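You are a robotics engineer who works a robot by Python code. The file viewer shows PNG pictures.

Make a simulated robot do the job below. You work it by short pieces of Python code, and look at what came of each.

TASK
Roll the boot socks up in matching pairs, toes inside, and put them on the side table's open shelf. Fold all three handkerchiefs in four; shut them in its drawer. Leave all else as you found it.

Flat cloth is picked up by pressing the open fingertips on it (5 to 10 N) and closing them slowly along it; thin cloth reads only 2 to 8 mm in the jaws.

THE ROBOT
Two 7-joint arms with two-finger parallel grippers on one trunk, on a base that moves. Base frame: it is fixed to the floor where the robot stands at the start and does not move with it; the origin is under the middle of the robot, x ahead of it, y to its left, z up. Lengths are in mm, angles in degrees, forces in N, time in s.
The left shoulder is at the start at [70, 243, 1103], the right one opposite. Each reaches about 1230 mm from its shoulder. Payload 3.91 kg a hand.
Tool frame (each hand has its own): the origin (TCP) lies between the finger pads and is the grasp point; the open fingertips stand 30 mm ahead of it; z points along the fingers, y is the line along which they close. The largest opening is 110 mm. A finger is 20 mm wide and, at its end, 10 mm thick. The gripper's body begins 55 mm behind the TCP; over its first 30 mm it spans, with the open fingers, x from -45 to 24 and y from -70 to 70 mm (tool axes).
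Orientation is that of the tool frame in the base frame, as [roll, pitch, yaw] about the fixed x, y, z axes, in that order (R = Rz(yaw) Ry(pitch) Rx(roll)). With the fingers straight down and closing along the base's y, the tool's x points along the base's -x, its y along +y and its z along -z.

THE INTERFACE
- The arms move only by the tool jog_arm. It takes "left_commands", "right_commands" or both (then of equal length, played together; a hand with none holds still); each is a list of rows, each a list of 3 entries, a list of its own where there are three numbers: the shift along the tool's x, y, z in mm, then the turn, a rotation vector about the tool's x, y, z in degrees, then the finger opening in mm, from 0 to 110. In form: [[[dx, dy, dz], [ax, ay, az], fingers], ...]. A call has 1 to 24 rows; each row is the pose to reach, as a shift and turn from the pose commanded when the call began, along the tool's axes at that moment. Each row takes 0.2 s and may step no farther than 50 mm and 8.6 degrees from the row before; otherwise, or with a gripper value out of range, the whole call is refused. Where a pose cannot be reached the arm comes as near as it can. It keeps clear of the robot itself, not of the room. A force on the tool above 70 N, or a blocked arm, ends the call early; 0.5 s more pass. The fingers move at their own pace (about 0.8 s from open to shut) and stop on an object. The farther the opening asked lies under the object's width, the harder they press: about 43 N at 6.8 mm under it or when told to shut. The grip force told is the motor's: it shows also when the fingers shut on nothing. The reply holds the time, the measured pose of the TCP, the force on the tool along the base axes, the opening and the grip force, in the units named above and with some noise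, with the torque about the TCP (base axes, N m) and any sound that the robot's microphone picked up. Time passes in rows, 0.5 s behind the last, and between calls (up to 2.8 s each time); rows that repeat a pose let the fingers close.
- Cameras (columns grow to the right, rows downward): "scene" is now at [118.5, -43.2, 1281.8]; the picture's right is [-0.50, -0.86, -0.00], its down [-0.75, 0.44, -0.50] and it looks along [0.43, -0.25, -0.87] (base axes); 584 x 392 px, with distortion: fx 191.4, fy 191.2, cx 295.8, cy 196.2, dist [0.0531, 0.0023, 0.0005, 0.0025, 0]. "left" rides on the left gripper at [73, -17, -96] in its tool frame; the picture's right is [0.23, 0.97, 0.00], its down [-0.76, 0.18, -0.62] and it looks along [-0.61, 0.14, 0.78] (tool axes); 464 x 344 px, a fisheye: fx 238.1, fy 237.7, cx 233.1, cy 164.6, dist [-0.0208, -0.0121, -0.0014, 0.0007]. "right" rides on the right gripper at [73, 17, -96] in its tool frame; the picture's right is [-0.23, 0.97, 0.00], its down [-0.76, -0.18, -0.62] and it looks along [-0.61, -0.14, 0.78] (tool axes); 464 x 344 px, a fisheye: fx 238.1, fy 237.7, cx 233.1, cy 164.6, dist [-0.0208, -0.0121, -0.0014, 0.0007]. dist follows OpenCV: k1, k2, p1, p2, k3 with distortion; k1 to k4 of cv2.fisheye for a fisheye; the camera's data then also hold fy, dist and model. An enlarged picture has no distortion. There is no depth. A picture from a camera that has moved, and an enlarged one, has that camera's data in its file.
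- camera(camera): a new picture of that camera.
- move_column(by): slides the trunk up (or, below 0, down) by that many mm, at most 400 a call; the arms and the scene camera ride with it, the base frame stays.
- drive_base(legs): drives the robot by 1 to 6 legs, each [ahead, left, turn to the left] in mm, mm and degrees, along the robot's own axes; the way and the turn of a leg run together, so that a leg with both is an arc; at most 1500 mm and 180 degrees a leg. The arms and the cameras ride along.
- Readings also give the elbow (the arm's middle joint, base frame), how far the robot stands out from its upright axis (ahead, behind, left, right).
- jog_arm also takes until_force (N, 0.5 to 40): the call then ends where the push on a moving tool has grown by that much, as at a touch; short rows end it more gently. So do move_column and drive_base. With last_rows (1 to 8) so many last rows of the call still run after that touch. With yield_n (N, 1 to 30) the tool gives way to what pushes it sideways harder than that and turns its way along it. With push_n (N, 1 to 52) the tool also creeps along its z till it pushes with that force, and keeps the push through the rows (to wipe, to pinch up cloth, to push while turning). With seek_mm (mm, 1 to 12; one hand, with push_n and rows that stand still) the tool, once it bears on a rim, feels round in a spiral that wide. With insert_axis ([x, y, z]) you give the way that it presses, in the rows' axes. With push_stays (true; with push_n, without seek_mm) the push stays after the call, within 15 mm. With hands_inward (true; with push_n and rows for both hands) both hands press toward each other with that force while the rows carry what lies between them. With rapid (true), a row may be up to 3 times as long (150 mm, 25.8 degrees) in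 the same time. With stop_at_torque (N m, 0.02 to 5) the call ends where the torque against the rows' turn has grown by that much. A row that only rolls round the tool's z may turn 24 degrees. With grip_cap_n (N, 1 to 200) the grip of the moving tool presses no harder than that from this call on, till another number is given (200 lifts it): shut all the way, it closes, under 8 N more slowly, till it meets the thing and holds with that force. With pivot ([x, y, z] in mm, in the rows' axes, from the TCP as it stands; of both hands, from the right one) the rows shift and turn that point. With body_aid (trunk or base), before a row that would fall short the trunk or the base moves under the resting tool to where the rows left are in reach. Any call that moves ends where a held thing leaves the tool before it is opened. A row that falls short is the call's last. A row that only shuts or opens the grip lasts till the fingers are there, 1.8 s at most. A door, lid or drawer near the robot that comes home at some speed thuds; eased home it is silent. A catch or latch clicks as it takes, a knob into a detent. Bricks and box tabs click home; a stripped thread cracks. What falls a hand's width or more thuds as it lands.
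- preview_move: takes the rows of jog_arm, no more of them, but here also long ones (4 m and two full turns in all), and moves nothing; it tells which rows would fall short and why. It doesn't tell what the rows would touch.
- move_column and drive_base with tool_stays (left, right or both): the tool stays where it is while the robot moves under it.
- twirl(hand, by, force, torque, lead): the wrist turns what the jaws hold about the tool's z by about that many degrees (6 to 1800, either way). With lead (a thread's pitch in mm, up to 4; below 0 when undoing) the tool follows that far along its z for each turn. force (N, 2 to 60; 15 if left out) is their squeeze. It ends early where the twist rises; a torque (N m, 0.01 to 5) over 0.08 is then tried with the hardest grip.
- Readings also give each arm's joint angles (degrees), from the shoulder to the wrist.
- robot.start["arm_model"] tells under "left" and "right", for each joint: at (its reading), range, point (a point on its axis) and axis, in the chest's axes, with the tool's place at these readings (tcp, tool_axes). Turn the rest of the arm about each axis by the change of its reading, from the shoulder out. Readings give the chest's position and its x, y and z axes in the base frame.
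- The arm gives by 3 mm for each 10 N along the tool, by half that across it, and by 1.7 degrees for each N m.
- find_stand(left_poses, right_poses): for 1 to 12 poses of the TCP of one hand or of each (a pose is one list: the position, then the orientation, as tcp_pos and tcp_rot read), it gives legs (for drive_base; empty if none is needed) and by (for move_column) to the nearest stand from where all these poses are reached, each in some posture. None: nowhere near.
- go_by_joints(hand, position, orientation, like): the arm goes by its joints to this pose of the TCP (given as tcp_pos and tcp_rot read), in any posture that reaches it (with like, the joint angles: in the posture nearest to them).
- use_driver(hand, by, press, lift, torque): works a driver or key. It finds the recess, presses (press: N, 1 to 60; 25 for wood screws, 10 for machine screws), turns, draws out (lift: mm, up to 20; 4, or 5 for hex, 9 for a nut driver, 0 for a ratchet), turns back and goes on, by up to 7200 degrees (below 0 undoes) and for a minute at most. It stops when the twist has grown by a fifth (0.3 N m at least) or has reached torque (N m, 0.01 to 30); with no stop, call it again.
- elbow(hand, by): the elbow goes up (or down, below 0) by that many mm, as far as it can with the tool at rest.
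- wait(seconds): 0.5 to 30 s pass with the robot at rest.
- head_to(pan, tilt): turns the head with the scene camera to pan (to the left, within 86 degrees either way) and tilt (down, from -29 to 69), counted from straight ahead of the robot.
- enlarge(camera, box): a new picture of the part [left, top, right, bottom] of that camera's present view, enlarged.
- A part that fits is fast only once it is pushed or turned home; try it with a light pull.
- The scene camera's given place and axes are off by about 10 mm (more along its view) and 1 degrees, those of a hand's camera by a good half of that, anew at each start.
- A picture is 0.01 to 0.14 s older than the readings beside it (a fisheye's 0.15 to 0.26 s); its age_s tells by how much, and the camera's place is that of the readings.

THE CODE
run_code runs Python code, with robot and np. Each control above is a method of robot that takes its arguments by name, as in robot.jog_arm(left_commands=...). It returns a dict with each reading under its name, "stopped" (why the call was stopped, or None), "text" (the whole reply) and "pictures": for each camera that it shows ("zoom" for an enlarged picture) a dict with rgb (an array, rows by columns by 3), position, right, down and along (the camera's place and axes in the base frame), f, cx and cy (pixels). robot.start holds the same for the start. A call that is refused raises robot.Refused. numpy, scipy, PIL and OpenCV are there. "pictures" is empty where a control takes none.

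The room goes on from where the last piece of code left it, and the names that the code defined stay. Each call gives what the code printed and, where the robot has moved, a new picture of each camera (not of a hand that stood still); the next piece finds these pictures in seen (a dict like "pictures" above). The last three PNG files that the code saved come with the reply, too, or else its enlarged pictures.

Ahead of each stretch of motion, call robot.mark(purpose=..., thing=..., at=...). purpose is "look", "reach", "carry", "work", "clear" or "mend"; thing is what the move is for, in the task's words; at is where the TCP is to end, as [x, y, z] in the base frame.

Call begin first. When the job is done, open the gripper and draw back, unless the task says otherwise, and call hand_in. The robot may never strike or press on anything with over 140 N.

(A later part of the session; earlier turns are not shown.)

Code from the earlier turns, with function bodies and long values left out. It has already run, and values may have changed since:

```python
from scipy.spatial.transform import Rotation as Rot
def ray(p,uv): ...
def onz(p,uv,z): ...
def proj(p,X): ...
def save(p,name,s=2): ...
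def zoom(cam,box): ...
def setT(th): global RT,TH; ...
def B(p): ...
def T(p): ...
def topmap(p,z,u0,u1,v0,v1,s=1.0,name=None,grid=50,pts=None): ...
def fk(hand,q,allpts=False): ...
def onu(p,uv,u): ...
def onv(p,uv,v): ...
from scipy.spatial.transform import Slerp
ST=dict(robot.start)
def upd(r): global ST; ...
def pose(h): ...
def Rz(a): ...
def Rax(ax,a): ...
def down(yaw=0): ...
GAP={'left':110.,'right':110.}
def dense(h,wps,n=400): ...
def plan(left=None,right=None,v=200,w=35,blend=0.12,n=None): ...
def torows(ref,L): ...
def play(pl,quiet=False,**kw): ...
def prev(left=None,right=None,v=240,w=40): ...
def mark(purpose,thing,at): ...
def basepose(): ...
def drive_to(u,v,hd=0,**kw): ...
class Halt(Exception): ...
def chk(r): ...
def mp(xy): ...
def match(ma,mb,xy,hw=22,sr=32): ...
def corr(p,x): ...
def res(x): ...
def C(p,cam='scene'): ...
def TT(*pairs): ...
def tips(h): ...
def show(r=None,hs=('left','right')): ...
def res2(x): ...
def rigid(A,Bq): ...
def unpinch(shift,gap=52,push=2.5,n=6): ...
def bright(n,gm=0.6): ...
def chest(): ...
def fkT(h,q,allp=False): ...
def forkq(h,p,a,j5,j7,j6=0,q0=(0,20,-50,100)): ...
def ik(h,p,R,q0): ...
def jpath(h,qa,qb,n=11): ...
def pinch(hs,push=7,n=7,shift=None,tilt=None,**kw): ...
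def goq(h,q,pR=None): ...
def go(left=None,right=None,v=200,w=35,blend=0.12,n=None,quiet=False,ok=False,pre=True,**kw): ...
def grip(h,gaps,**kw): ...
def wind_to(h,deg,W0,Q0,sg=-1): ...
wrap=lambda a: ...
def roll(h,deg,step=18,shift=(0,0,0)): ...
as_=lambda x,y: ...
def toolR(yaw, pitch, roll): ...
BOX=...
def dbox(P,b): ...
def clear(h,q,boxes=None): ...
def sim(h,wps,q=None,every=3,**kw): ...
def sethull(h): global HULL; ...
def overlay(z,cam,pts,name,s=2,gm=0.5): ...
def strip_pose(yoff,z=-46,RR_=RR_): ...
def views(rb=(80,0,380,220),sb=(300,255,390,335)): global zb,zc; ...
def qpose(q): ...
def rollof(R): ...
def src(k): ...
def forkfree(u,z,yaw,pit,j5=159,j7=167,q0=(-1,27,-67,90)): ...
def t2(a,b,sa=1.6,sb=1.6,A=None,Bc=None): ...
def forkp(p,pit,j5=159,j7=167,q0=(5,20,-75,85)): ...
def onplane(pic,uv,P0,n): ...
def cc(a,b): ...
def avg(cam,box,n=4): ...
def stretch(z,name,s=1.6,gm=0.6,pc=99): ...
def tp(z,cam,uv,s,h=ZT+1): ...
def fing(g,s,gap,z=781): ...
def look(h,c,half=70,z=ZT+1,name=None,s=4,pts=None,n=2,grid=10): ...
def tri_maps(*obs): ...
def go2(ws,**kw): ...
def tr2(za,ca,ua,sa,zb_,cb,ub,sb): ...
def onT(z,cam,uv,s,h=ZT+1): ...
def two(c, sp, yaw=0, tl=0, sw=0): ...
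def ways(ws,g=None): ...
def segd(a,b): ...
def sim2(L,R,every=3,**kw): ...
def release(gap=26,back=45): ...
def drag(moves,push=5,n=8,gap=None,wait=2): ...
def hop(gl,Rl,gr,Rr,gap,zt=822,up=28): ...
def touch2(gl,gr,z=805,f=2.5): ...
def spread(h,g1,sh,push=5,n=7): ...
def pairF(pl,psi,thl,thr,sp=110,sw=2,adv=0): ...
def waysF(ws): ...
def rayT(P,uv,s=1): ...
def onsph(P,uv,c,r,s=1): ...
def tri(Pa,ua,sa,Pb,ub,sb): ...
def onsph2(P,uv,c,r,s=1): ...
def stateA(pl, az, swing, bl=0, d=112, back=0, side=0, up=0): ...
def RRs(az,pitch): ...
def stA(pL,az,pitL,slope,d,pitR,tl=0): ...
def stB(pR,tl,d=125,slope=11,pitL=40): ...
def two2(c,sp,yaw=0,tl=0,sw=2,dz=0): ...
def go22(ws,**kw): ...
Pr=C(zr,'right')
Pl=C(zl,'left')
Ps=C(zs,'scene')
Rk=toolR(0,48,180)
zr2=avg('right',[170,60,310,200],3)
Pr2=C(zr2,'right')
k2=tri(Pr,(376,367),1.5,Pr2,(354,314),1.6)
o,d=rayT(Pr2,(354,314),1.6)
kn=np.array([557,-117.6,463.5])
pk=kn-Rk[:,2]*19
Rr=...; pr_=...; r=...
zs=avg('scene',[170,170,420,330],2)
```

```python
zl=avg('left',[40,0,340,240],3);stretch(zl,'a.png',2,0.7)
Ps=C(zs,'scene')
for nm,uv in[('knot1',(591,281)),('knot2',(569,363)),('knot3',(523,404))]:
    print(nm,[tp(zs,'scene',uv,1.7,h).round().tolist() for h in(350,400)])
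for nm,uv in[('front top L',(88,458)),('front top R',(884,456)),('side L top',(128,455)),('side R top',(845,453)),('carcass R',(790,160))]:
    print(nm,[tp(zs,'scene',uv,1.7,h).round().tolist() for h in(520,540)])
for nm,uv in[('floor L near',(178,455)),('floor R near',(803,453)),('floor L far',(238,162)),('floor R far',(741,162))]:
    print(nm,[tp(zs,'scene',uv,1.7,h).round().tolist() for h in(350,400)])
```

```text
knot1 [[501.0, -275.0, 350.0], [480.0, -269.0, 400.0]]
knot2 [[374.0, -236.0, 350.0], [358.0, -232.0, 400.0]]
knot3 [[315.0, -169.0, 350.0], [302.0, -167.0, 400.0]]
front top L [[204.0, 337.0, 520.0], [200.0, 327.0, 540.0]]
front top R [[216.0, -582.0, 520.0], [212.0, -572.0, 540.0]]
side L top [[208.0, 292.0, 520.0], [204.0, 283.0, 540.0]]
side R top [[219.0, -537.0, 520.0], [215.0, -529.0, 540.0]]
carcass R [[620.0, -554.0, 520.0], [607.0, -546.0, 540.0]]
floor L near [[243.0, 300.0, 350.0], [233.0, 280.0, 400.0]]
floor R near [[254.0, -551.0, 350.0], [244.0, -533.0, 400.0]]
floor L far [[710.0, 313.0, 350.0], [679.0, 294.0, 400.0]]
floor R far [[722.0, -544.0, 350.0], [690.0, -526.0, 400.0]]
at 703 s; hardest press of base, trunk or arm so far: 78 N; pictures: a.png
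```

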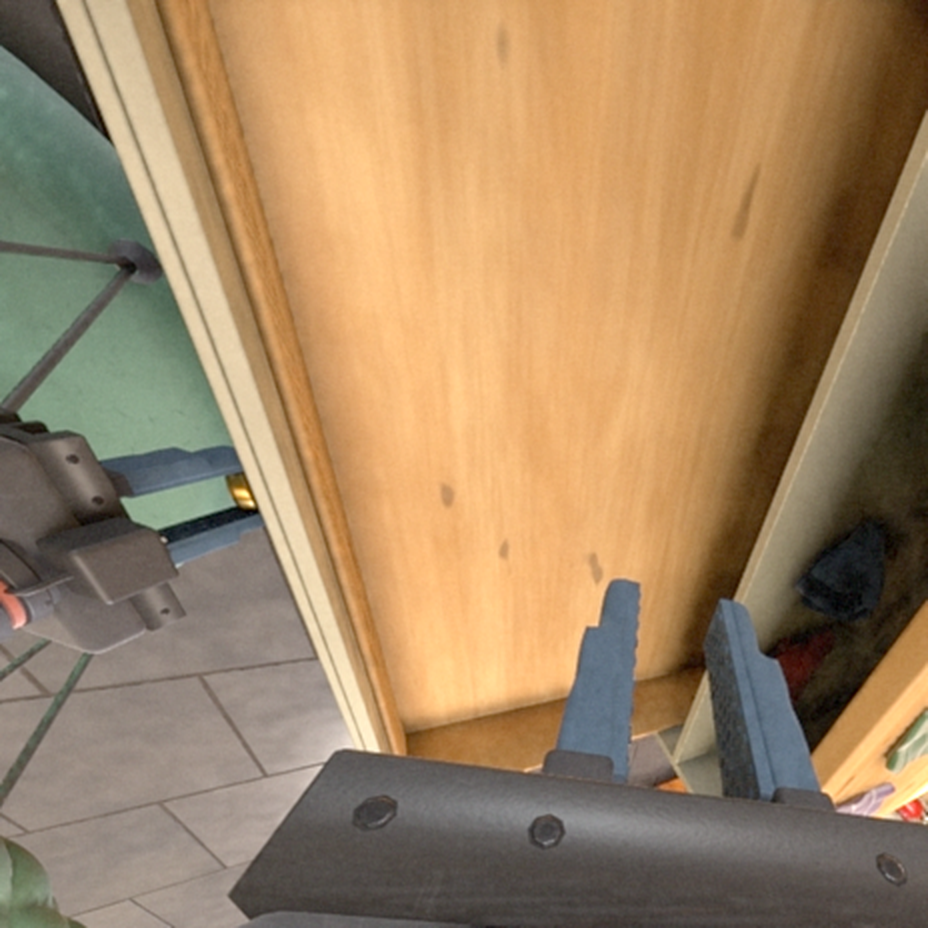

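```python
Pl=C(zl,'left')
for us,ul in[((591,281),(595,568)),((569,363),(504,549)),((523,404),(447,494))]:
    print(tri(Ps,us,1.7,Pl,ul,2)[:2])
for nm,uv in[('front outer',(235,440)),('front inner',(275,440)),('wood front top',(290,440)),('floor edge',(322,440)),('carcass edge',(800,440))]:
    print(nm,[tp(zl,'left',uv,2,h).round().tolist() for h in(400,520,540)])
```

```text
(array([ 490., -273.,  369.]), np.float64(5.4))
(array([ 363., -234.,  377.]), np.float64(4.7))
(array([ 306., -168.,  374.]), np.float64(5.1))
front outer [[155.0, -115.0, 400.0], [181.0, -73.0, 520.0], [185.0, -66.0, 540.0]]
front inner [[179.0, -113.0, 400.0], [199.0, -71.0, 520.0], [202.0, -65.0, 540.0]]
wood front top [[189.0, -112.0, 400.0], [206.0, -71.0, 520.0], [209.0, -64.0, 540.0]]
floor edge [[210.0, -111.0, 400.0], [222.0, -70.0, 520.0], [224.0, -63.0, 540.0]]
carcass edge [[752.0, -65.0, 400.0], [624.0, -36.0, 520.0], [603.0, -31.0, 540.0]]
at 703 s; hardest press of base, trunk or arm so far: 78 N; pictures: none, as the robot has not moved
```

```python
BOX['drawer0']=([178,-575,335],[214,330,542]);BOX['dL']=([214,283,335],[600,300,530]);BOX['dR']=([214,-547,335],[600,-529,530]);BOX['dfloor']=([214,-530,340],[600,290,373])
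pr_,Rr=pose('right');pl_,Rl=pose('left')
c=np.array([764,34.]);yw=0;sp=112
a,b=two(np.r_[c-[30,0],880],sp+30,yw,-3,2);a2,b2=two(np.r_[c,842],sp,yw,0,2)
SL=lambda A,B_,t:Slerp([0,1],Rot.from_matrix([A,B_]))(t).as_matrix()
Rm=Rax([0,1,0],-20)@down(75)
R=[(pr_,Rr,55),(pr_-Rr[:,2]*40,Rr,55),(np.array([135,-150,600.]),SL(Rr,Rm,0.2),55),(np.array([300,-190,760.]),SL(Rr,Rm,0.65),58),(np.array([500,-130,870.]),Rm,62),b+(64,),b2+(64,)]
L=[(pl_,Rl,26),(pl_+[5,3,4],Rl,26),(pl_+[40,25,30],Rl,30),(np.array([430,50,860.]),SL(Rl,a[1],0.3),40),(np.array([560,90,885.]),SL(Rl,a[1],0.6),50),a+(64,),a2+(64,)]
sim2(L,R,every=3,v=220,w=38)
def lay(vc,dz=0,sp=112,zf=373,x1=357,hang=127):
    z1=zf+37;zt=zf+30+hang
    return [((470,vc,800),sp,0,-8,2,dz),((492,vc,660),sp,0,-12,2,dz),((x1+152,vc,zt+22),sp,0,-13,2,dz),((x1+146,vc,zt+2),sp,0,-13,2,dz),((x1+116,vc,zt-28),sp,0,-16,2,dz),((x1+58,vc,z1+43),sp,0,-23,2,dz),((x1+11,vc,z1+7),sp,0,-27,2,dz),((x1,vc,z1),sp,0,-27,2,dz)]
X=[two2(*w) for w in [((764,34,965),112,0,0,2,0),((560,45,965),112,0,-4,2,0),((470,55,900),112,0,-6,2,0)]+lay(60)]
print();sim2(L+[x[0] for x in X],R+[x[1] for x in X],every=3,v=220,w=38)
```

```text
0 [314, -29, 795] [52, 46, -102, 138, 14, -88, 8] (169, 'fore', 'dining') e0 | [151, -123, 479] [7, 27, -90, 101, -37, -78, 100] (34, 'hand', 'drawer0') e0 arms 256
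3 [324, -23, 802] [53, 47, -101, 138, 16, -87, 7] (176, 'fore', 'dining') e0 | [134, -127, 515] [7, 29, -91, 107, -36, -81, 96] (67, 'hand', 'drawer0') e0 arms 258
6 [366, 5, 830] [57, 51, -98, 137, 23, -83, 3] (197, 'hand', 'top') e0 | [162, -156, 624] [15, 36, -93, 123, -24, -87, 74] (131, 'hand', 'drawer0') e0 arms 236
9 [408, 35, 850] [62, 54, -96, 135, 34, -78, -3] (178, 'hand', 'top') e0 | [253, -179, 714] [28, 39, -91, 132, -3, -89, 52] (189, 'hand', 'drawer0') e0 arms 201
12 [465, 61, 867] [66, 55, -93, 129, 46, -75, -11] (165, 'hand', 'top') e0 | [353, -174, 789] [42, 39, -87, 131, 19, -91, 33] (179, 'hand', 'top') e0 arms 174
15 [536, 83, 880] [69, 54, -91, 120, 57, -74, -20] (155, 'hand', 'top') e0 | [464, -141, 849] [54, 33, -83, 122, 36, -92, 15] (151, 'hand', 'top') e0 arms 138
18 [620, 95, 883] [71, 50, -89, 107, 67, -74, -30] (145, 'hand', 'top') e0 | [581, -98, 873] [61, 26, -80, 106, 50, -89, -4] (140, 'hand', 'top') e0 arms 98
21 [709, 102, 879] [73, 43, -88, 91, 75, -76, -41] (147, 'hand', 'top') e0 | [700, -50, 877] [65, 16, -78, 82, 62, -87, -24] (144, 'hand', 'top') e0 arms 53
24 [764, 90, 842] [72, 36, -88, 78, 79, -77, -48] (116, 'hand', 'top') e0 | [764, -22, 842] [66, 8, -77, 63, 66, -86, -36] (116, 'hand', 'top') e0 arms 12

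0 [314, -29, 795] [52, 46, -102, 138, 14, -88, 8] (169, 'fore', 'dining') e0 | [151, -123, 479] [7, 27, -90, 101, -37, -78, 100] (34, 'hand', 'drawer0') e0 arms 256
3 [324, -23, 802] [53, 47, -101, 138, 16, -87, 7] (176, 'fore', 'dining') e0 | [134, -127, 516] [7, 29, -91, 107, -36, -81, 96] (68, 'hand', 'drawer0') e0 arms 258
6 [366, 5, 830] [57, 51, -98, 137, 23, -83, 3] (197, 'hand', 'top') e0 | [163, -156, 625] [15, 36, -93, 123, -24, -87, 74] (131, 'hand', 'drawer0') e0 arms 235
9 [409, 35, 850] [62, 54, -96, 134, 34, -78, -3] (178, 'hand', 'top') e0 | [253, -179, 715] [29, 39, -91, 132, -3, -89, 52] (190, 'hand', 'drawer0') e0 arms 201
12 [466, 61, 867] [66, 55, -93, 129, 46, -75, -11] (165, 'hand', 'top') e0 | [355, -174, 790] [42, 38, -87, 131, 19, -91, 33] (179, 'hand', 'top') e0 arms 174
15 [538, 83, 880] [69, 54, -91, 120, 57, -74, -20] (155, 'hand', 'top') e0 | [465, -140, 850] [54, 33, -83, 122, 37, -92, 15] (151, 'hand', 'top') e0 arms 138
18 [621, 95, 883] [71, 50, -89, 107, 67, -74, -30] (145, 'hand', 'top') e0 | [583, -97, 874] [61, 26, -80, 105, 51, -89, -4] (139, 'hand', 'top') e0 arms 97
21 [711, 102, 878] [73, 43, -88, 91, 75, -76, -41] (147, 'hand', 'top') e0 | [703, -49, 876] [65, 16, -77, 82, 62, -87, -25] (144, 'hand', 'top') e0 arms 52
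24 [763, 90, 890] [74, 37, -87, 80, 80, -80, -47] (164, 'hand', 'top') e0 | [763, -22, 890] [68, 9, -76, 66, 67, -89, -35] (164, 'hand', 'top') e0 arms 13
27 [710, 93, 965] [78, 43, -86, 92, 81, -84, -41] (238, 'hand', 'top') e0 | [710, -19, 965] [70, 12, -74, 80, 69, -94, -27] (238, 'hand', 'top') e0 arms 12
30 [581, 100, 961] [76, 53, -87, 113, 76, -83, -30] (232, 'hand', 'basket') e0 | [581, -12, 961] [66, 17, -76, 99, 65, -97, -12] (235, 'hand', 'top') e0 arms 12
33 [483, 110, 895] [69, 59, -90, 124, 66, -77, -23] (176, 'hand', 'top') e0 | [483, -2, 895] [61, 18, -81, 109, 57, -95, -3] (176, 'hand', 'top') e0 arms 12
36 [475, 116, 771] [61, 57, -95, 118, 53, -68, -21] (58, 'hand', 'top') e0 | [475, 4, 771] [55, 17, -88, 103, 47, -87, -4] (58, 'hand', 'top') e0 arms 12
39 [495, 116, 643] [54, 51, -97, 106, 44, -58, -20] (8, 'hand', 'top') e0 | [495, 4, 643] [50, 15, -92, 92, 39, -76, -7] (8, 'hand', 'top') e0 arms 12
42 [486, 116, 522] [47, 46, -98, 95, 34, -49, -17] (39, 'fore', 'dining') e0 | [486, 4, 522] [44, 12, -96, 80, 31, -66, -6] (63, 'hand', 'case') e0 arms 12
45 [392, 116, 435] [32, 45, -95, 93, 5, -46, 0] (-24, 'fore', 'dining') e0 | [392, 4, 435] [36, 11, -101, 78, 9, -64, 7] (63, 'wrist', 'drawer0') e0 arms 12
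47 [357, 116, 410] [28, 45, -94, 92, -3, -46, 5] (-39, 'fore', 'dining') e0 | [357, 4, 410] [33, 10, -102, 77, 4, -64, 11] (13, 'wrist', 'drawer0') e0 arms 12
at 703 s; hardest press of base, trunk or arm so far: 78 N; pictures: none, as the robot has not moved
```

```python
def lay(vc,dz=0,sp=112,zf=373,x1=366,hang=127,le=25):
    z1=zf+37;zt=zf+30+hang
    return [((455,vc,800),sp,0,-10,2,dz),((484,vc,660),sp,0,-17,2,dz),((x1+148,vc,zt+22),sp,0,-18,2,dz),((x1+143,vc,zt+2),sp,0,-18,2,dz),((x1+114,vc,zt-28),sp,0,-19,2,dz),((x1+57,vc,z1+43),sp,0,-23,2,dz),((x1+11,vc,z1+7),sp,0,-le,2,dz),((x1,vc,z1),sp,0,-le,2,dz)]
def chain(h,wps,q,sub=4):
    out=[];p0,R0=fkT(h,q)[:2];sethull(h)
    for w in wps:
        best=(1e9,)
        for t in np.linspace(0,1,sub+1)[1:]:
            q=ik(h,p0+(w[0]-p0)*t,SL(R0,w[1],t),q);c,pts=clear(h,q)
            if c[0][0]<best[0]: best=c[0]
        p0,R0=w[0],w[1];out.append((q.copy(),best,pts[3].round(),np.linalg.norm(fkT(h,q)[0]-p0).round()))
    return out
for vc in(20,-20):
  for q0 in([72,36,-88,78,79,-77,-48],[55,33,-70,78,65,-90,-48],[42,25,-52,78,50,-103,-50],[90,33,-108,78,95,-62,-48]):
    q=ik('left',a2[0],a2[1],np.array(q0,float))
    X=[two2(*w)[0] for w in [((764,34,842),112,0,0,2,0),((764,34,965),112,0,0,2,0),((560,30,965),112,0,-4,2,0),((460,vc,900),112,0,-6,2,0)]+lay(vc)]
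    o=chain('left',X,q);print(vc,q.round(),[(x[1][0],x[1][1][0]+x[1][2][:3]) for x in o],o[0][2],o[-1][2],o[-1][0].round())
```

```text
20 [ 72.  36. -88.  78.  79. -77. -48.] [(116, 'htop'), (147, 'htop'), (236, 'htop'), (183, 'htop'), (93, 'htop'), (21, 'htop'), (22, 'htop'), (44, 'wtop'), (38, 'fdin'), (4, 'fdin'), (-17, 'fdin'), (-20, 'fdin')] [ 380.  399. 1139.] [163. 439. 911.] [ 32.  41. -98.  91.   1. -48.   5.]
20 [ 59.  34. -67.  78.  66. -88. -51.] [(116, 'htop'), (138, 'fbas'), (184, 'fbas'), (183, 'htop'), (93, 'htop'), (21, 'htop'), (22, 'htop'), (19, 'fdin'), (2, 'fdin'), (-21, 'fdin'), (-23, 'fdin'), (-21, 'fdin')] [ 353.  382. 1054.] [ 77. 436. 869.] [ 17.  41. -77.  91.   1. -48. -11.]
20 [ 49.  28. -47.  78.  52. -98. -57.] [(81, 'fbas'), (94, 'fbas'), (119, 'fbas'), (103, 'udin'), (83, 'udin'), (21, 'htop'), (5, 'fdin'), (4, 'fdin'), (3, 'fdin'), (-5, 'udin'), (-13, 'udin'), (-14, 'udin')] [329. 338. 976.] [-21. 396. 823.] [  2.  35. -53.  91.   1. -48. -30.]
20 [  86.   34. -112.   78.   94.  -64.  -47.] [(116, 'htop'), (147, 'htop'), (236, 'htop'), (183, 'htop'), (93, 'htop'), (21, 'htop'), (22, 'htop'), (44, 'wtop'), (58, 'hcas'), (40, 'fdin'), (15, 'fdin'), (11, 'fdin')] [ 409.  384. 1236.] [244. 418. 951.] [  45.   38. -118.   91.    1.  -48.   20.]
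-20 [ 72.  36. -88.  78.  79. -77. -48.] [(116, 'htop'), (147, 'htop'), (236, 'htop'), (183, 'htop'), (93, 'htop'), (21, 'htop'), (22, 'htop'), (44, 'wtop'), (50, 'fdin'), (18, 'fdin'), (8, 'fdin'), (8, 'fdin')] [ 380.  399. 1139.] [180. 414. 900.] [  33.   38. -100.   91.    2.  -51.    6.]
-20 [ 59.  34. -67.  78.  66. -88. -51.] [(116, 'htop'), (138, 'fbas'), (184, 'fbas'), (183, 'fbas'), (93, 'htop'), (21, 'htop'), (22, 'htop'), (28, 'fdin'), (16, 'fdin'), (5, 'fdin'), (6, 'fdin'), (8, 'fdin')] [ 353.  382. 1054.] [ 93. 413. 858.] [ 19.  38. -79.  91.   1. -51.  -9.]
-20 [ 49.  28. -47.  78.  52. -98. -57.] [(81, 'fbas'), (94, 'fbas'), (119, 'fbas'), (87, 'udin'), (67, 'udin'), (21, 'htop'), (12, 'udin'), (7, 'udin'), (-1, 'udin'), (-14, 'udin'), (-22, 'udin'), (-23, 'udin')] [329. 338. 976.] [ -4. 379. 814.] [  4.  33. -57.  91.  -1. -51. -27.]
-20 [  86.   34. -112.   78.   94.  -64.  -47.] [(116, 'htop'), (147, 'htop'), (236, 'htop'), (183, 'htop'), (93, 'htop'), (21, 'htop'), (22, 'htop'), (44, 'wtop'), (58, 'hcas'), (59, 'fdin'), (38, 'fdin'), (27, 'wdra')] [ 409.  384. 1236.] [263. 388. 943.] [  46.   34. -119.   91.    3.  -50.   22.]
at 703 s; hardest press of base, trunk or arm so far: 78 N; pictures: none, as the robot has not moved
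```

```python
cp0=np.array(ST['chest position'],float).copy()
def withchest(dv,dz,du=0): ST['chest position']=cp0+B([du,dv,dz])
for dv,dz in((-110,0),(-110,70),(0,110),(-60,110)):
    withchest(dv,dz)
    for h,q0,k in(('left',[72,36,-88,78,79,-77,-48],0),('right',[66,8,-77,63,66,-86,-36],1)):
        for vc in((20,-340) if h=='left' else (20,-340)):
            s0=two2((764,34,842),112,0,0,2,0)[k];q=ik(h,s0[0],s0[1],np.array(q0,float))
            X=[two2(*w)[k] for w in [((764,34,812),112,0,0,2,0),((764,34,965),112,0,0,2,0),((560,vc,965),112,0,-4,2,0),((460,vc,900),112,0,-6,2,0)]+lay(vc)]
            o=chain(h,X,q,sub=2);print((dv,dz),h,vc,q.round().astype(int).tolist(),[(x[1][0],x[1][1][0]+x[1][2][:3]) for x in o if x[1][0]<70],o[-1][0].round().astype(int).tolist(),max(x[3] for x in o))
withchest(0,0)
```

```text
(-110, 0) left 20 [72, 43, -88, 77, 80, -76, -56] [(23, 'htop'), (31, 'htop'), (47, 'wtop'), (59, 'hcas'), (41, 'fdin'), (23, 'fdin'), (21, 'fdin')] [28, 49, -92, 91, 1, -40, 0] 0.0
(-110, 0) left -340 [72, 43, -88, 77, 80, -76, -56] [(23, 'htop'), (31, 'htop'), (47, 'wtop'), (59, 'hcas'), (40, 'wdra'), (27, 'wdra')] [39, 18, -110, 83, 8, -60, 15] 0.0
(-110, 0) right 20 [67, -4, -78, 51, 65, -84, -36] [(23, 'htop'), (31, 'htop'), (47, 'wtop'), (59, 'hcas'), (40, 'wdra'), (27, 'wdra')] [36, 2, -105, 70, 10, -63, 11] 0.0
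(-110, 0) right -340 [67, -4, -78, 51, 65, -84, -36] [(23, 'htop'), (31, 'htop'), (47, 'wtop'), (58, 'hdR'), (22, 'hdR'), (22, 'hdR'), (22, 'hdR')] [24, 37, -87, 91, 1, -51, -3] 0.0
(-110, 70) left 20 [68, 41, -89, 72, 79, -72, -58] [(23, 'htop'), (31, 'htop'), (47, 'wtop'), (59, 'hcas'), (40, 'wdra'), (27, 'wdra')] [23, 44, -88, 80, -2, -34, 0] 0.0
(-110, 70) left -340 [68, 41, -89, 72, 79, -72, -58] [(23, 'htop'), (31, 'htop'), (47, 'wtop'), (59, 'hcas'), (40, 'wdra'), (27, 'wdra')] [35, 15, -108, 72, 5, -53, 14] 0.0
(-110, 70) right 20 [64, -6, -79, 44, 64, -79, -40] [(23, 'htop'), (31, 'htop'), (47, 'wtop'), (59, 'hcas'), (40, 'wdra'), (27, 'wdra')] [32, -2, -105, 56, 8, -54, 11] 0.0
(-110, 70) right -340 [64, -6, -79, 44, 64, -79, -40] [(23, 'htop'), (31, 'htop'), (47, 'wtop'), (58, 'hdR'), (22, 'hdR'), (22, 'hdR'), (22, 'hdR')] [21, 32, -86, 79, -2, -45, -2] 0.0
(0, 110) left 20 [66, 32, -90, 70, 76, -70, -51] [(23, 'htop'), (31, 'htop'), (47, 'wtop'), (59, 'hcas'), (53, 'fdin'), (37, 'fdin'), (27, 'wdra')] [25, 33, -94, 73, -3, -38, 5] 0.0
(0, 110) left -340 [66, 32, -90, 70, 76, -70, -51] [(23, 'htop'), (31, 'htop'), (47, 'wtop'), (59, 'hcas'), (40, 'wdra'), (27, 'wdra')] [34, 0, -113, 54, 9, -49, 17] 0.0
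(0, 110) right 20 [61, 4, -79, 54, 63, -78, -41] [(23, 'htop'), (31, 'htop'), (47, 'wtop'), (59, 'hcas'), (40, 'wdra'), (27, 'wdra')] [28, 7, -100, 59, 1, -50, 9] 0.0
(0, 110) right -340 [61, 4, -79, 54, 63, -78, -41] [(23, 'htop'), (31, 'htop'), (47, 'wtop'), (58, 'hdR'), (22, 'hdR'), (22, 'hdR'), (22, 'hdR')] [16, 36, -78, 73, -3, -34, -7] 0.0
(-60, 110) left 20 [66, 36, -89, 69, 78, -70, -55] [(23, 'htop'), (31, 'htop'), (47, 'wtop'), (59, 'hcas'), (40, 'wdra'), (27, 'wdra')] [23, 37, -89, 73, -4, -34, 2] 0.0
(-60, 110) left -340 [66, 36, -89, 69, 78, -70, -55] [(23, 'htop'), (31, 'htop'), (47, 'wtop'), (59, 'hcas'), (40, 'wdra'), (27, 'wdra')] [33, 7, -110, 60, 6, -49, 16] 0.0
(-60, 110) right 20 [62, -2, -80, 47, 63, -77, -41] [(23, 'htop'), (31, 'htop'), (47, 'wtop'), (59, 'hcas'), (40, 'wdra'), (27, 'wdra')] [29, 1, -103, 53, 4, -50, 10] 0.0
(-60, 110) right -340 [62, -2, -80, 47, 63, -77, -41] [(23, 'htop'), (31, 'htop'), (47, 'wtop'), (58, 'hdR'), (22, 'hdR'), (22, 'hdR'), (22, 'hdR')] [18, 32, -82, 73, -4, -38, -4] 0.0
at 703 s; hardest press of base, trunk or arm so far: 78 N; pictures: none, as the robot has not moved
```

```python
pr_,Rr=pose('right')
mark('clear','drawer knob',pr_-Rr[:,2]*40+[0,0,120])
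r=go(right=[(pr_,Rr,50),(pr_-Rr[:,2]*8,Rr,55),(pr_+[-22,0,34],Rr,55)],v=80)
r=upd(robot.move_column(by=120));show(r);chk(r)
pr_,Rr=pose('right');pl_,Rl=pose('left')
R=[(pr_+[25,-20,50],SL(Rr,Rm,0.17),55),(np.array([300,-170,790.]),SL(Rr,Rm,0.65),58),(np.array([500,-125,875.]),Rm,62),b+(64,),b2+(64,)]
L=[(pl_+[15,10,0],Rl,28),(np.array([430,45,910.]),SL(Rl,a[1],0.3),40),(np.array([570,90,900.]),SL(Rl,a[1],0.6),50),a+(64,),a2+(64,)]
sim2(L,R,every=3,v=220,w=38)
```

```text
right t 705.9 p [ 127.  -121.1  514.3] z [0.67, -0.0, -0.74] y [0.0, 1.0, 0.0] F [-0.2 -0.9  0.7] gap 55.4 gf 0.1 q [6, 28, -91, 107, -38, -81, 98] elb [  -9. -604.  792.]
left t 708.0 p [314.4 -28.6 914.3] z [0.48, -0.04, -0.88] y [0.88, 0.0, 0.48] F [-0.4  0.7 -0.6] gap 25.6 gf 0.1 q [52, 46, -102, 138, 14, -87, 8] elb [ 250.  471. 1152.]
right t 708.0 p [ 126.4 -120.8  633.7] z [0.67, -0.0, -0.74] y [0.0, 1.0, 0.0] F [-0.1 -0.8  1.1] gap 55.4 gf 0.1 q [6, 28, -91, 107, -38, -81, 98] elb [  -9. -604.  912.]
0 [316, -27, 914] [52, 46, -102, 138, 14, -87, 8] (274, 'fore', 'basket') e0 | [130, -124, 641] [6, 29, -91, 108, -36, -81, 96] (160, 'hand', 'drawer0') e0 arms 245
3 [353, -3, 913] [55, 49, -100, 135, 20, -82, 5] (267, 'hand', 'top') e0 | [187, -148, 709] [16, 34, -93, 118, -22, -82, 74] (196, 'hand', 'drawer0') e0 arms 201
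6 [414, 34, 911] [59, 52, -98, 129, 31, -74, -3] (227, 'hand', 'top') e0 | [276, -164, 772] [30, 37, -93, 123, -2, -82, 50] (248, 'hand', 'drawer0') e0 arms 181
9 [489, 64, 906] [62, 53, -96, 121, 43, -69, -12] (194, 'hand', 'top') e0 | [384, -151, 826] [43, 35, -92, 120, 18, -83, 30] (175, 'hand', 'top') e0 arms 155
12 [571, 88, 899] [65, 50, -95, 109, 54, -66, -23] (168, 'hand', 'top') e0 | [501, -123, 870] [54, 30, -90, 110, 35, -82, 10] (157, 'hand', 'top') e0 arms 125
15 [655, 98, 890] [67, 45, -93, 95, 65, -66, -34] (154, 'hand', 'top') e0 | [621, -79, 878] [59, 22, -86, 91, 51, -78, -10] (137, 'hand', 'top') e0 arms 81
18 [739, 99, 868] [68, 37, -92, 77, 75, -69, -47] (139, 'hand', 'top') e0 | [736, -35, 867] [63, 10, -83, 65, 64, -77, -33] (138, 'hand', 'top') e0 arms 35
20 [764, 90, 842] [67, 32, -91, 69, 77, -69, -51] (116, 'hand', 'top') e0 | [764, -22, 842] [62, 4, -83, 53, 66, -76, -40] (116, 'hand', 'top') e0 arms 12
at 708 s; hardest press of base, trunk or arm so far: 78 N; pictures: scene, right, left
```

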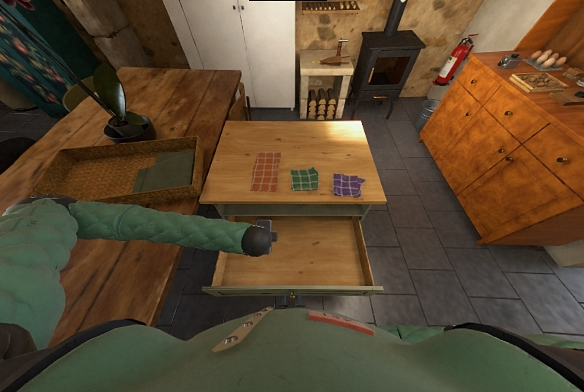

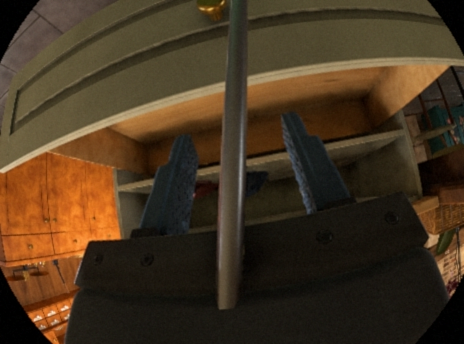

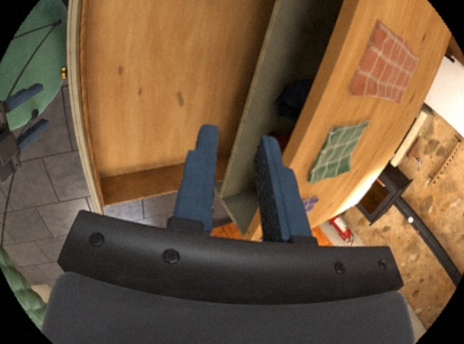

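```python
zs=look('scene',(765,35),170,name='c.png',s=2.4,grid=50)
mark('reach','orange handkerchief',np.r_[a2[0][:2],812])
r=go(L,R,v=220,w=38)
s=(Rz(0)@[1,0,0])[:2]
zl=look('left',a2[0][:2],70,name='a.png',s=5,pts=fing(a2[0][:2],s,64))
zr=look('right',b2[0][:2],70,name='b.png',s=5,pts=fing(b2[0][:2],s,64))
```

```text
left t 713.2 p [764.1  91.3 842.5] z [0.0, -0.03, -1.0] y [1.0, 0.01, -0.0] F [-0.7  0.4 -0.2] gap 62.6 gf 0.1 q [67, 33, -92, 72, 77, -69, -49] elb [ 374.  373. 1219.]
right t 713.2 p [764.9 -22.7 841.9] z [-0.0, 0.04, -1.0] y [-1.0, -0.0, 0.0] F [ 0.  -0.9  1.1] gap 64.5 gf 0.1 q [62, 5, -82, 56, 65, -76, -39] elb [ 425. -393. 1157.]
at 713 s; hardest press of base, trunk or arm so far: 78 N; pictures: scene, right, left, c.png, a.png, b.png
```

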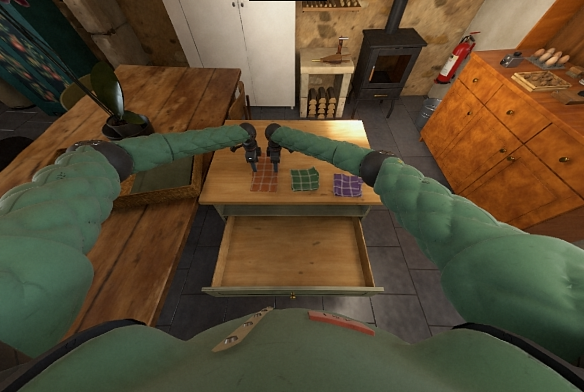

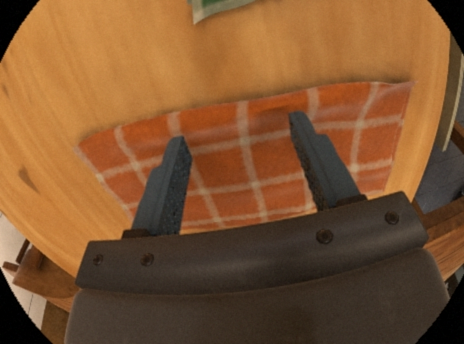

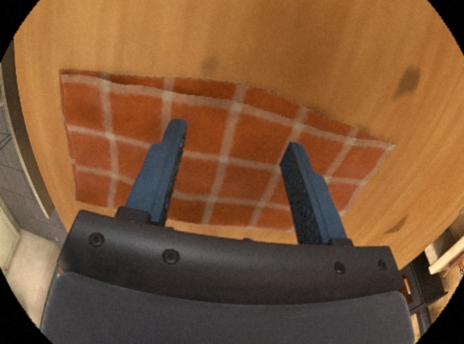

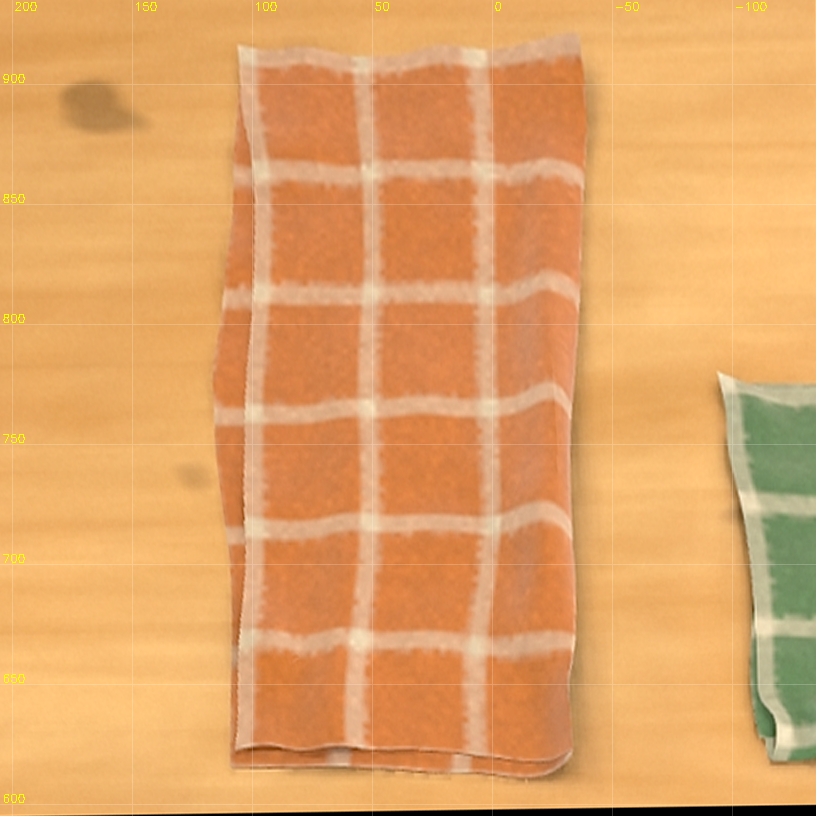

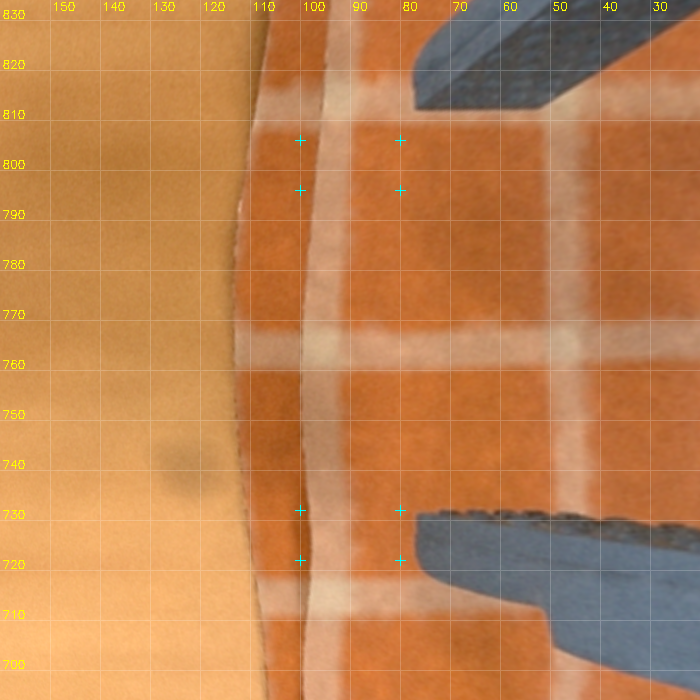

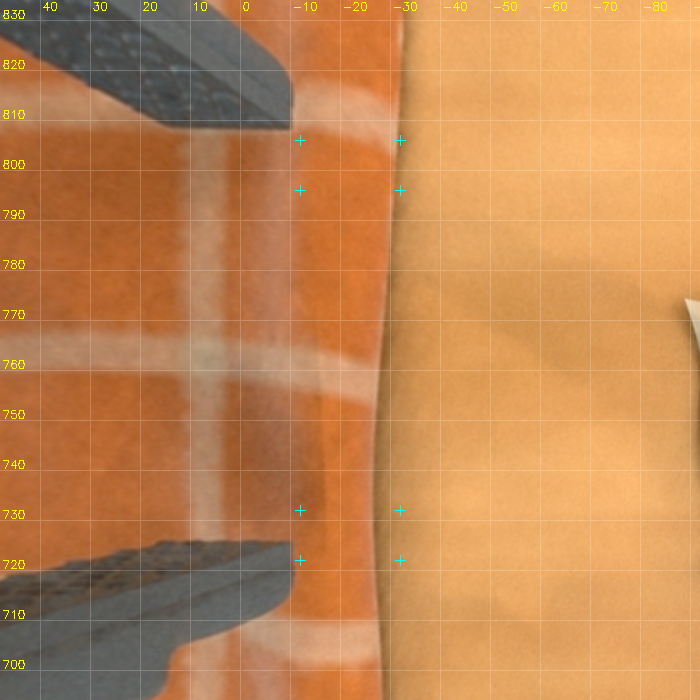

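```python
gl=np.array([762.5,86.5]);gr=np.array([760,-19.5])
r=go([(np.r_[gl,824],None,67)],[(np.r_[gr,824],None,67)],v=60,quiet=True)
r=go([(np.r_[gl,806],)],[(np.r_[gr,806],)],v=20,until_force=2.5,ok=True,quiet=True)
def gather(hs,g1=13,push=7,n=7,shift=None,tilt=None):
    a={}
    for h in hs:
        g0=GAP[h];gs=[g0]+list(np.linspace(g0,g1,n+1)[1:])+[g1];sh=(shift or {}).get(h,0)
        a[h+'_commands']=[[[0,round(sh*(g0-x)/(g0-g1),2),0],[0,0,0],round(float(x),1)] for x in gs];GAP[h]=g1
    r=upd(robot.jog_arm(push_n=push,**a));show(r,hs);chk(r);return r
def riseshut(hs,up=6):
    a={}
    for h in hs:
        g=GAP[h];a[h+'_commands']=[[[0,0,-up*0.7],[0,0,0],g],[[0,0,-up],[0,0,0],g],[[0,0,-up],[0,0,0],0],[[0,0,-up],[0,0,0],0],[[0,0,-up],[0,0,0],0]];GAP[h]=0
    r=upd(robot.jog_arm(**a));show(r,hs);chk(r);return r
r=gather(('left','right'))
r=riseshut(('left','right'),6.5)
zl=avg('left',[190,70,290,170],3);stretch(zl,'a.png',1.8);zr=avg('right',[190,70,290,170],3);stretch(zr,'b.png',1.5)
```

```text
left t 719.9 p [762.9  85.8 811.9] z [0.0, -0.04, -1.0] y [1.0, 0.0, -0.0] F [ 0.1 -0.5  7.6] gap 12.7 gf 7.9 q [66, 32, -92, 69, 77, -67, -50] elb [ 376.  359. 1204.]
right t 719.9 p [760.8 -19.4 811.6] z [-0.0, 0.03, -1.0] y [-1.0, -0.0, 0.0] F [-0.4  0.   7.8] gap 11.2 gf 2.1 q [61, 4, -84, 53, 65, -74, -40] elb [ 420. -378. 1147.]
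left t 721.7 p [762.4  86.2 815. ] z [-0.0, -0.03, -1.0] y [1.0, 0.0, -0.0] F [-0.4  0.2 -0.3] gap 9.4 gf 42.8 q [66, 32, -92, 69, 76, -67, -50] elb [ 376.  361. 1206.]
right t 721.7 p [760.5 -19.4 816.1] z [-0.0, 0.04, -1.0] y [-1.0, -0.0, 0.0] F [-0.1 -0.8  1.6] gap 2.4 gf 42.3 q [61, 4, -83, 54, 65, -75, -39] elb [ 420. -383. 1147.]
at 722 s; hardest press of base, trunk or arm so far: 78 N; pictures: scene, right, left, a.png, b.png
```

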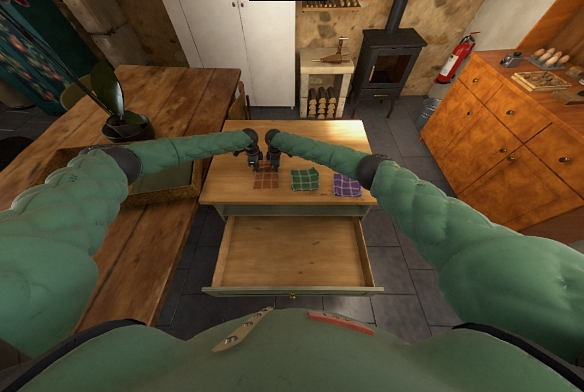

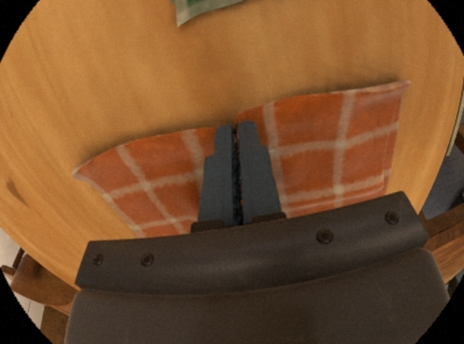

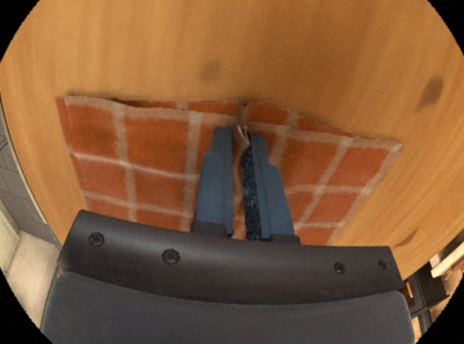

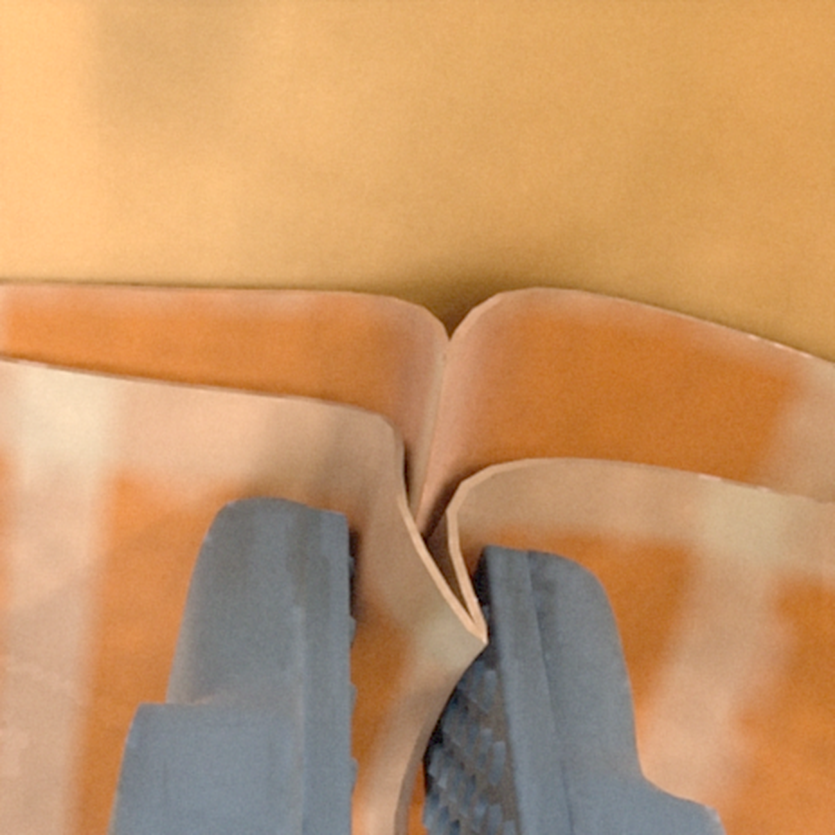

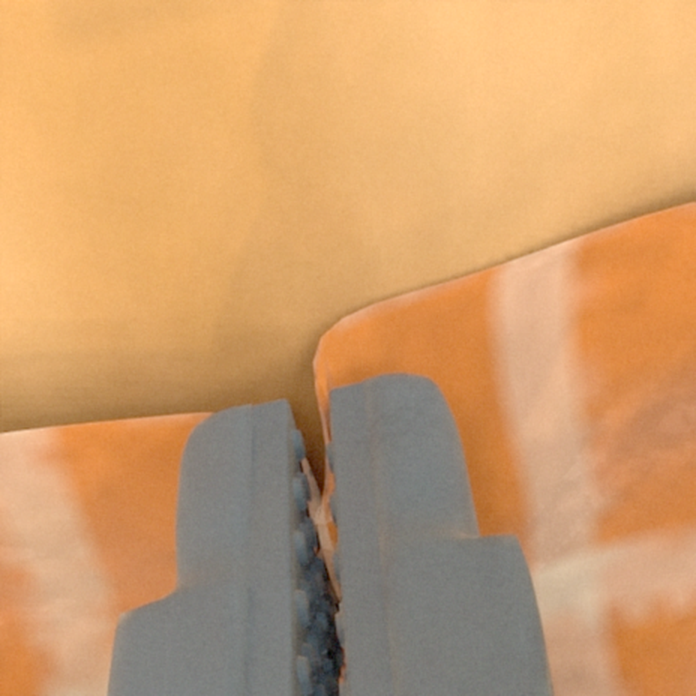

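```python
rows=[[[0,0,0],[0,0,0],18],[[0,0,0],[0,0,0],18],[[0,0,-3.5],[0,0,0],18],[[0,0,-3.5],[0,0,0],0],[[0,0,-3.5],[0,0,0],0],[[0,0,-3.5],[0,0,0],0]]
r=upd(robot.jog_arm(left_commands=rows));show(r,('left',))
zl=avg('left',[195,80,285,180],4);stretch(zl,'a.png',2,0.5)
```

```text
left t 723.7 p [762.7  86.1 818.3] z [0.0, -0.03, -1.0] y [1.0, 0.0, 0.0] F [-0.2  0.2 -0.2] gap 9.5 gf 43.1 q [66, 32, -92, 70, 76, -67, -50] elb [ 375.  363. 1207.]
at 724 s; hardest press of base, trunk or arm so far: 78 N; pictures: scene, left, a.png
```

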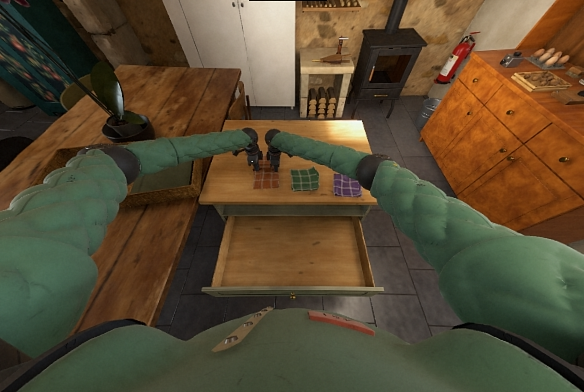

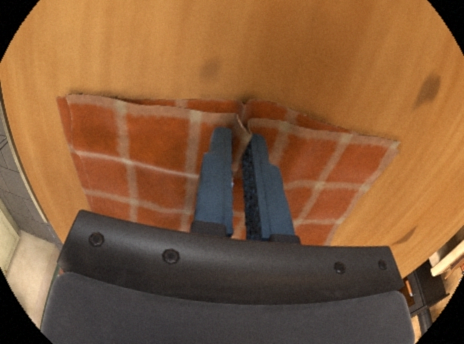

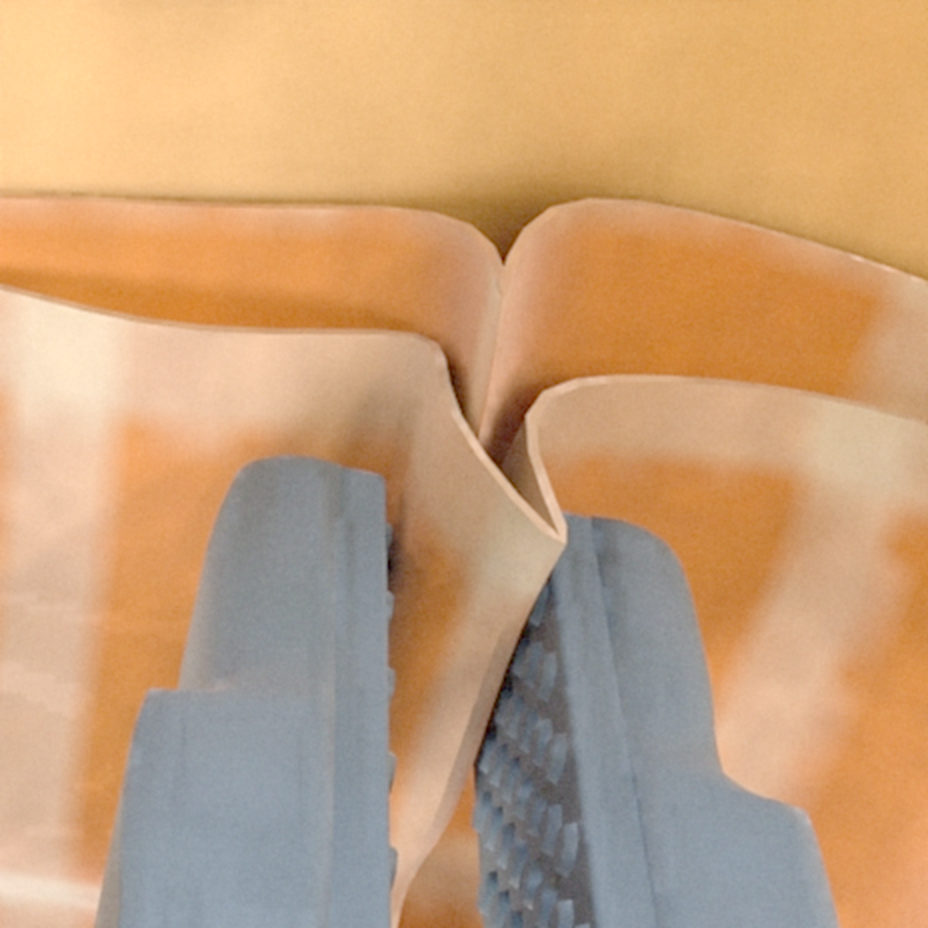

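```python
rows=[[[0,0,0],[0,0,0],22],[[0,-2,0.7],[0,0,0],22],[[0,-5,1.5],[-4,0,0],22],[[0,-5,1.5],[-4,0,0],0],[[0,-5,1.5],[-4,0,0],0],[[0,-5,1.5],[-4,0,0],0]]
p_,R_=pose('left');print('z after tilt',(R_@Rax([1,0,0],-4))[:,2],(R_@Rax([1,0,0],4))[:,2])
sg=-1 if (R_@Rax([1,0,0],-4))[0,2]<0 else 1
for q in rows: q[1][0]=abs(q[1][0])*sg
r=upd(robot.jog_arm(left_commands=rows));show(r,('left',))
zl=avg('left',[195,80,285,180],4);stretch(zl,'a.png',2,0.5)
```

```text
z after tilt [ 0.1 -0.  -1. ] [-0.1 -0.  -1. ]
left t 726.1 p [757.1  86.3 816.8] z [-0.07, -0.03, -1.0] y [1.0, 0.0, -0.07] F [-0.3  0.2 -0.1] gap 9.7 gf 43.0 q [66, 31, -92, 68, 79, -70, -52] elb [ 378.  356. 1205.]
at 726 s; hardest press of base, trunk or arm so far: 78 N; pictures: scene, left, a.png
```

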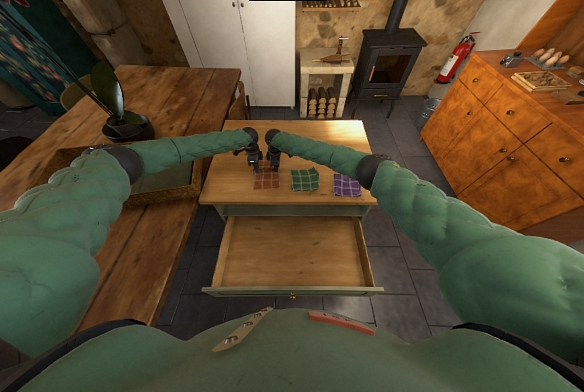

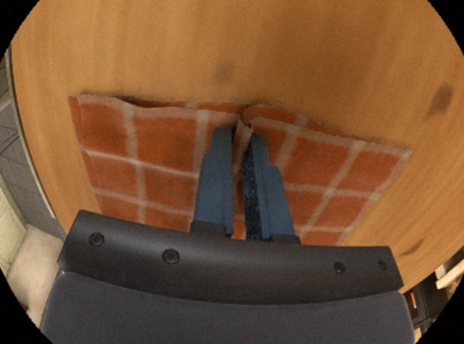

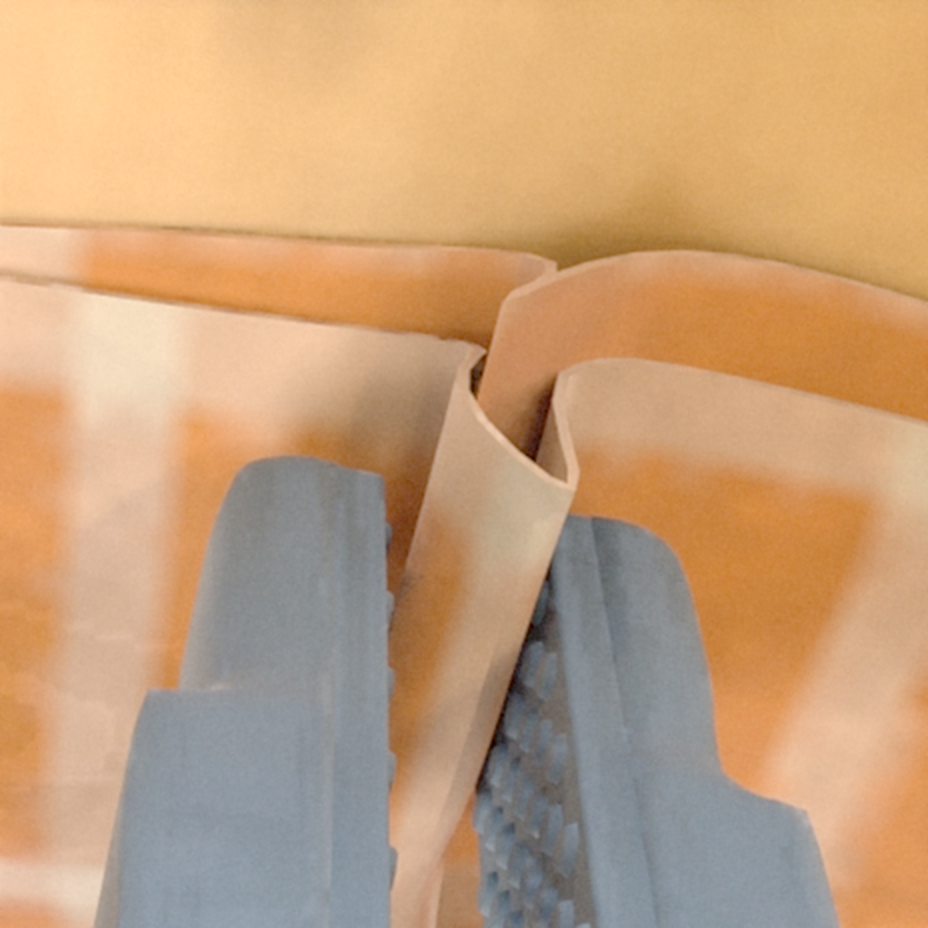

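```python
Rl0=two((0,0,0),106,0,0,2)[0][1]
r=go([(np.array([759,86.3,820]),None,25),(np.array([762,86.3,820]),Rl0,38)],v=40,quiet=True)
r=go([(np.array([762,86.3,806]),)],v=20,until_force=3,ok=True,quiet=True)
r=gather(('left',),g1=13,n=4,shift={'left':-3.5})
zl=avg('left',[195,80,285,180],4);stretch(zl,'a.png',2,0.5)
```

```text
left t 730.8 p [759.6  85.9 812. ] z [-0.0, -0.04, -1.0] y [1.0, -0.0, 0.0] F [0.9 0.2 6.4] gap 11.3 gf 1.2 q [65, 32, -92, 69, 76, -67, -50] elb [ 372.  362. 1201.]
at 731 s; hardest press of base, trunk or arm so far: 78 N; pictures: scene, left, a.png
```

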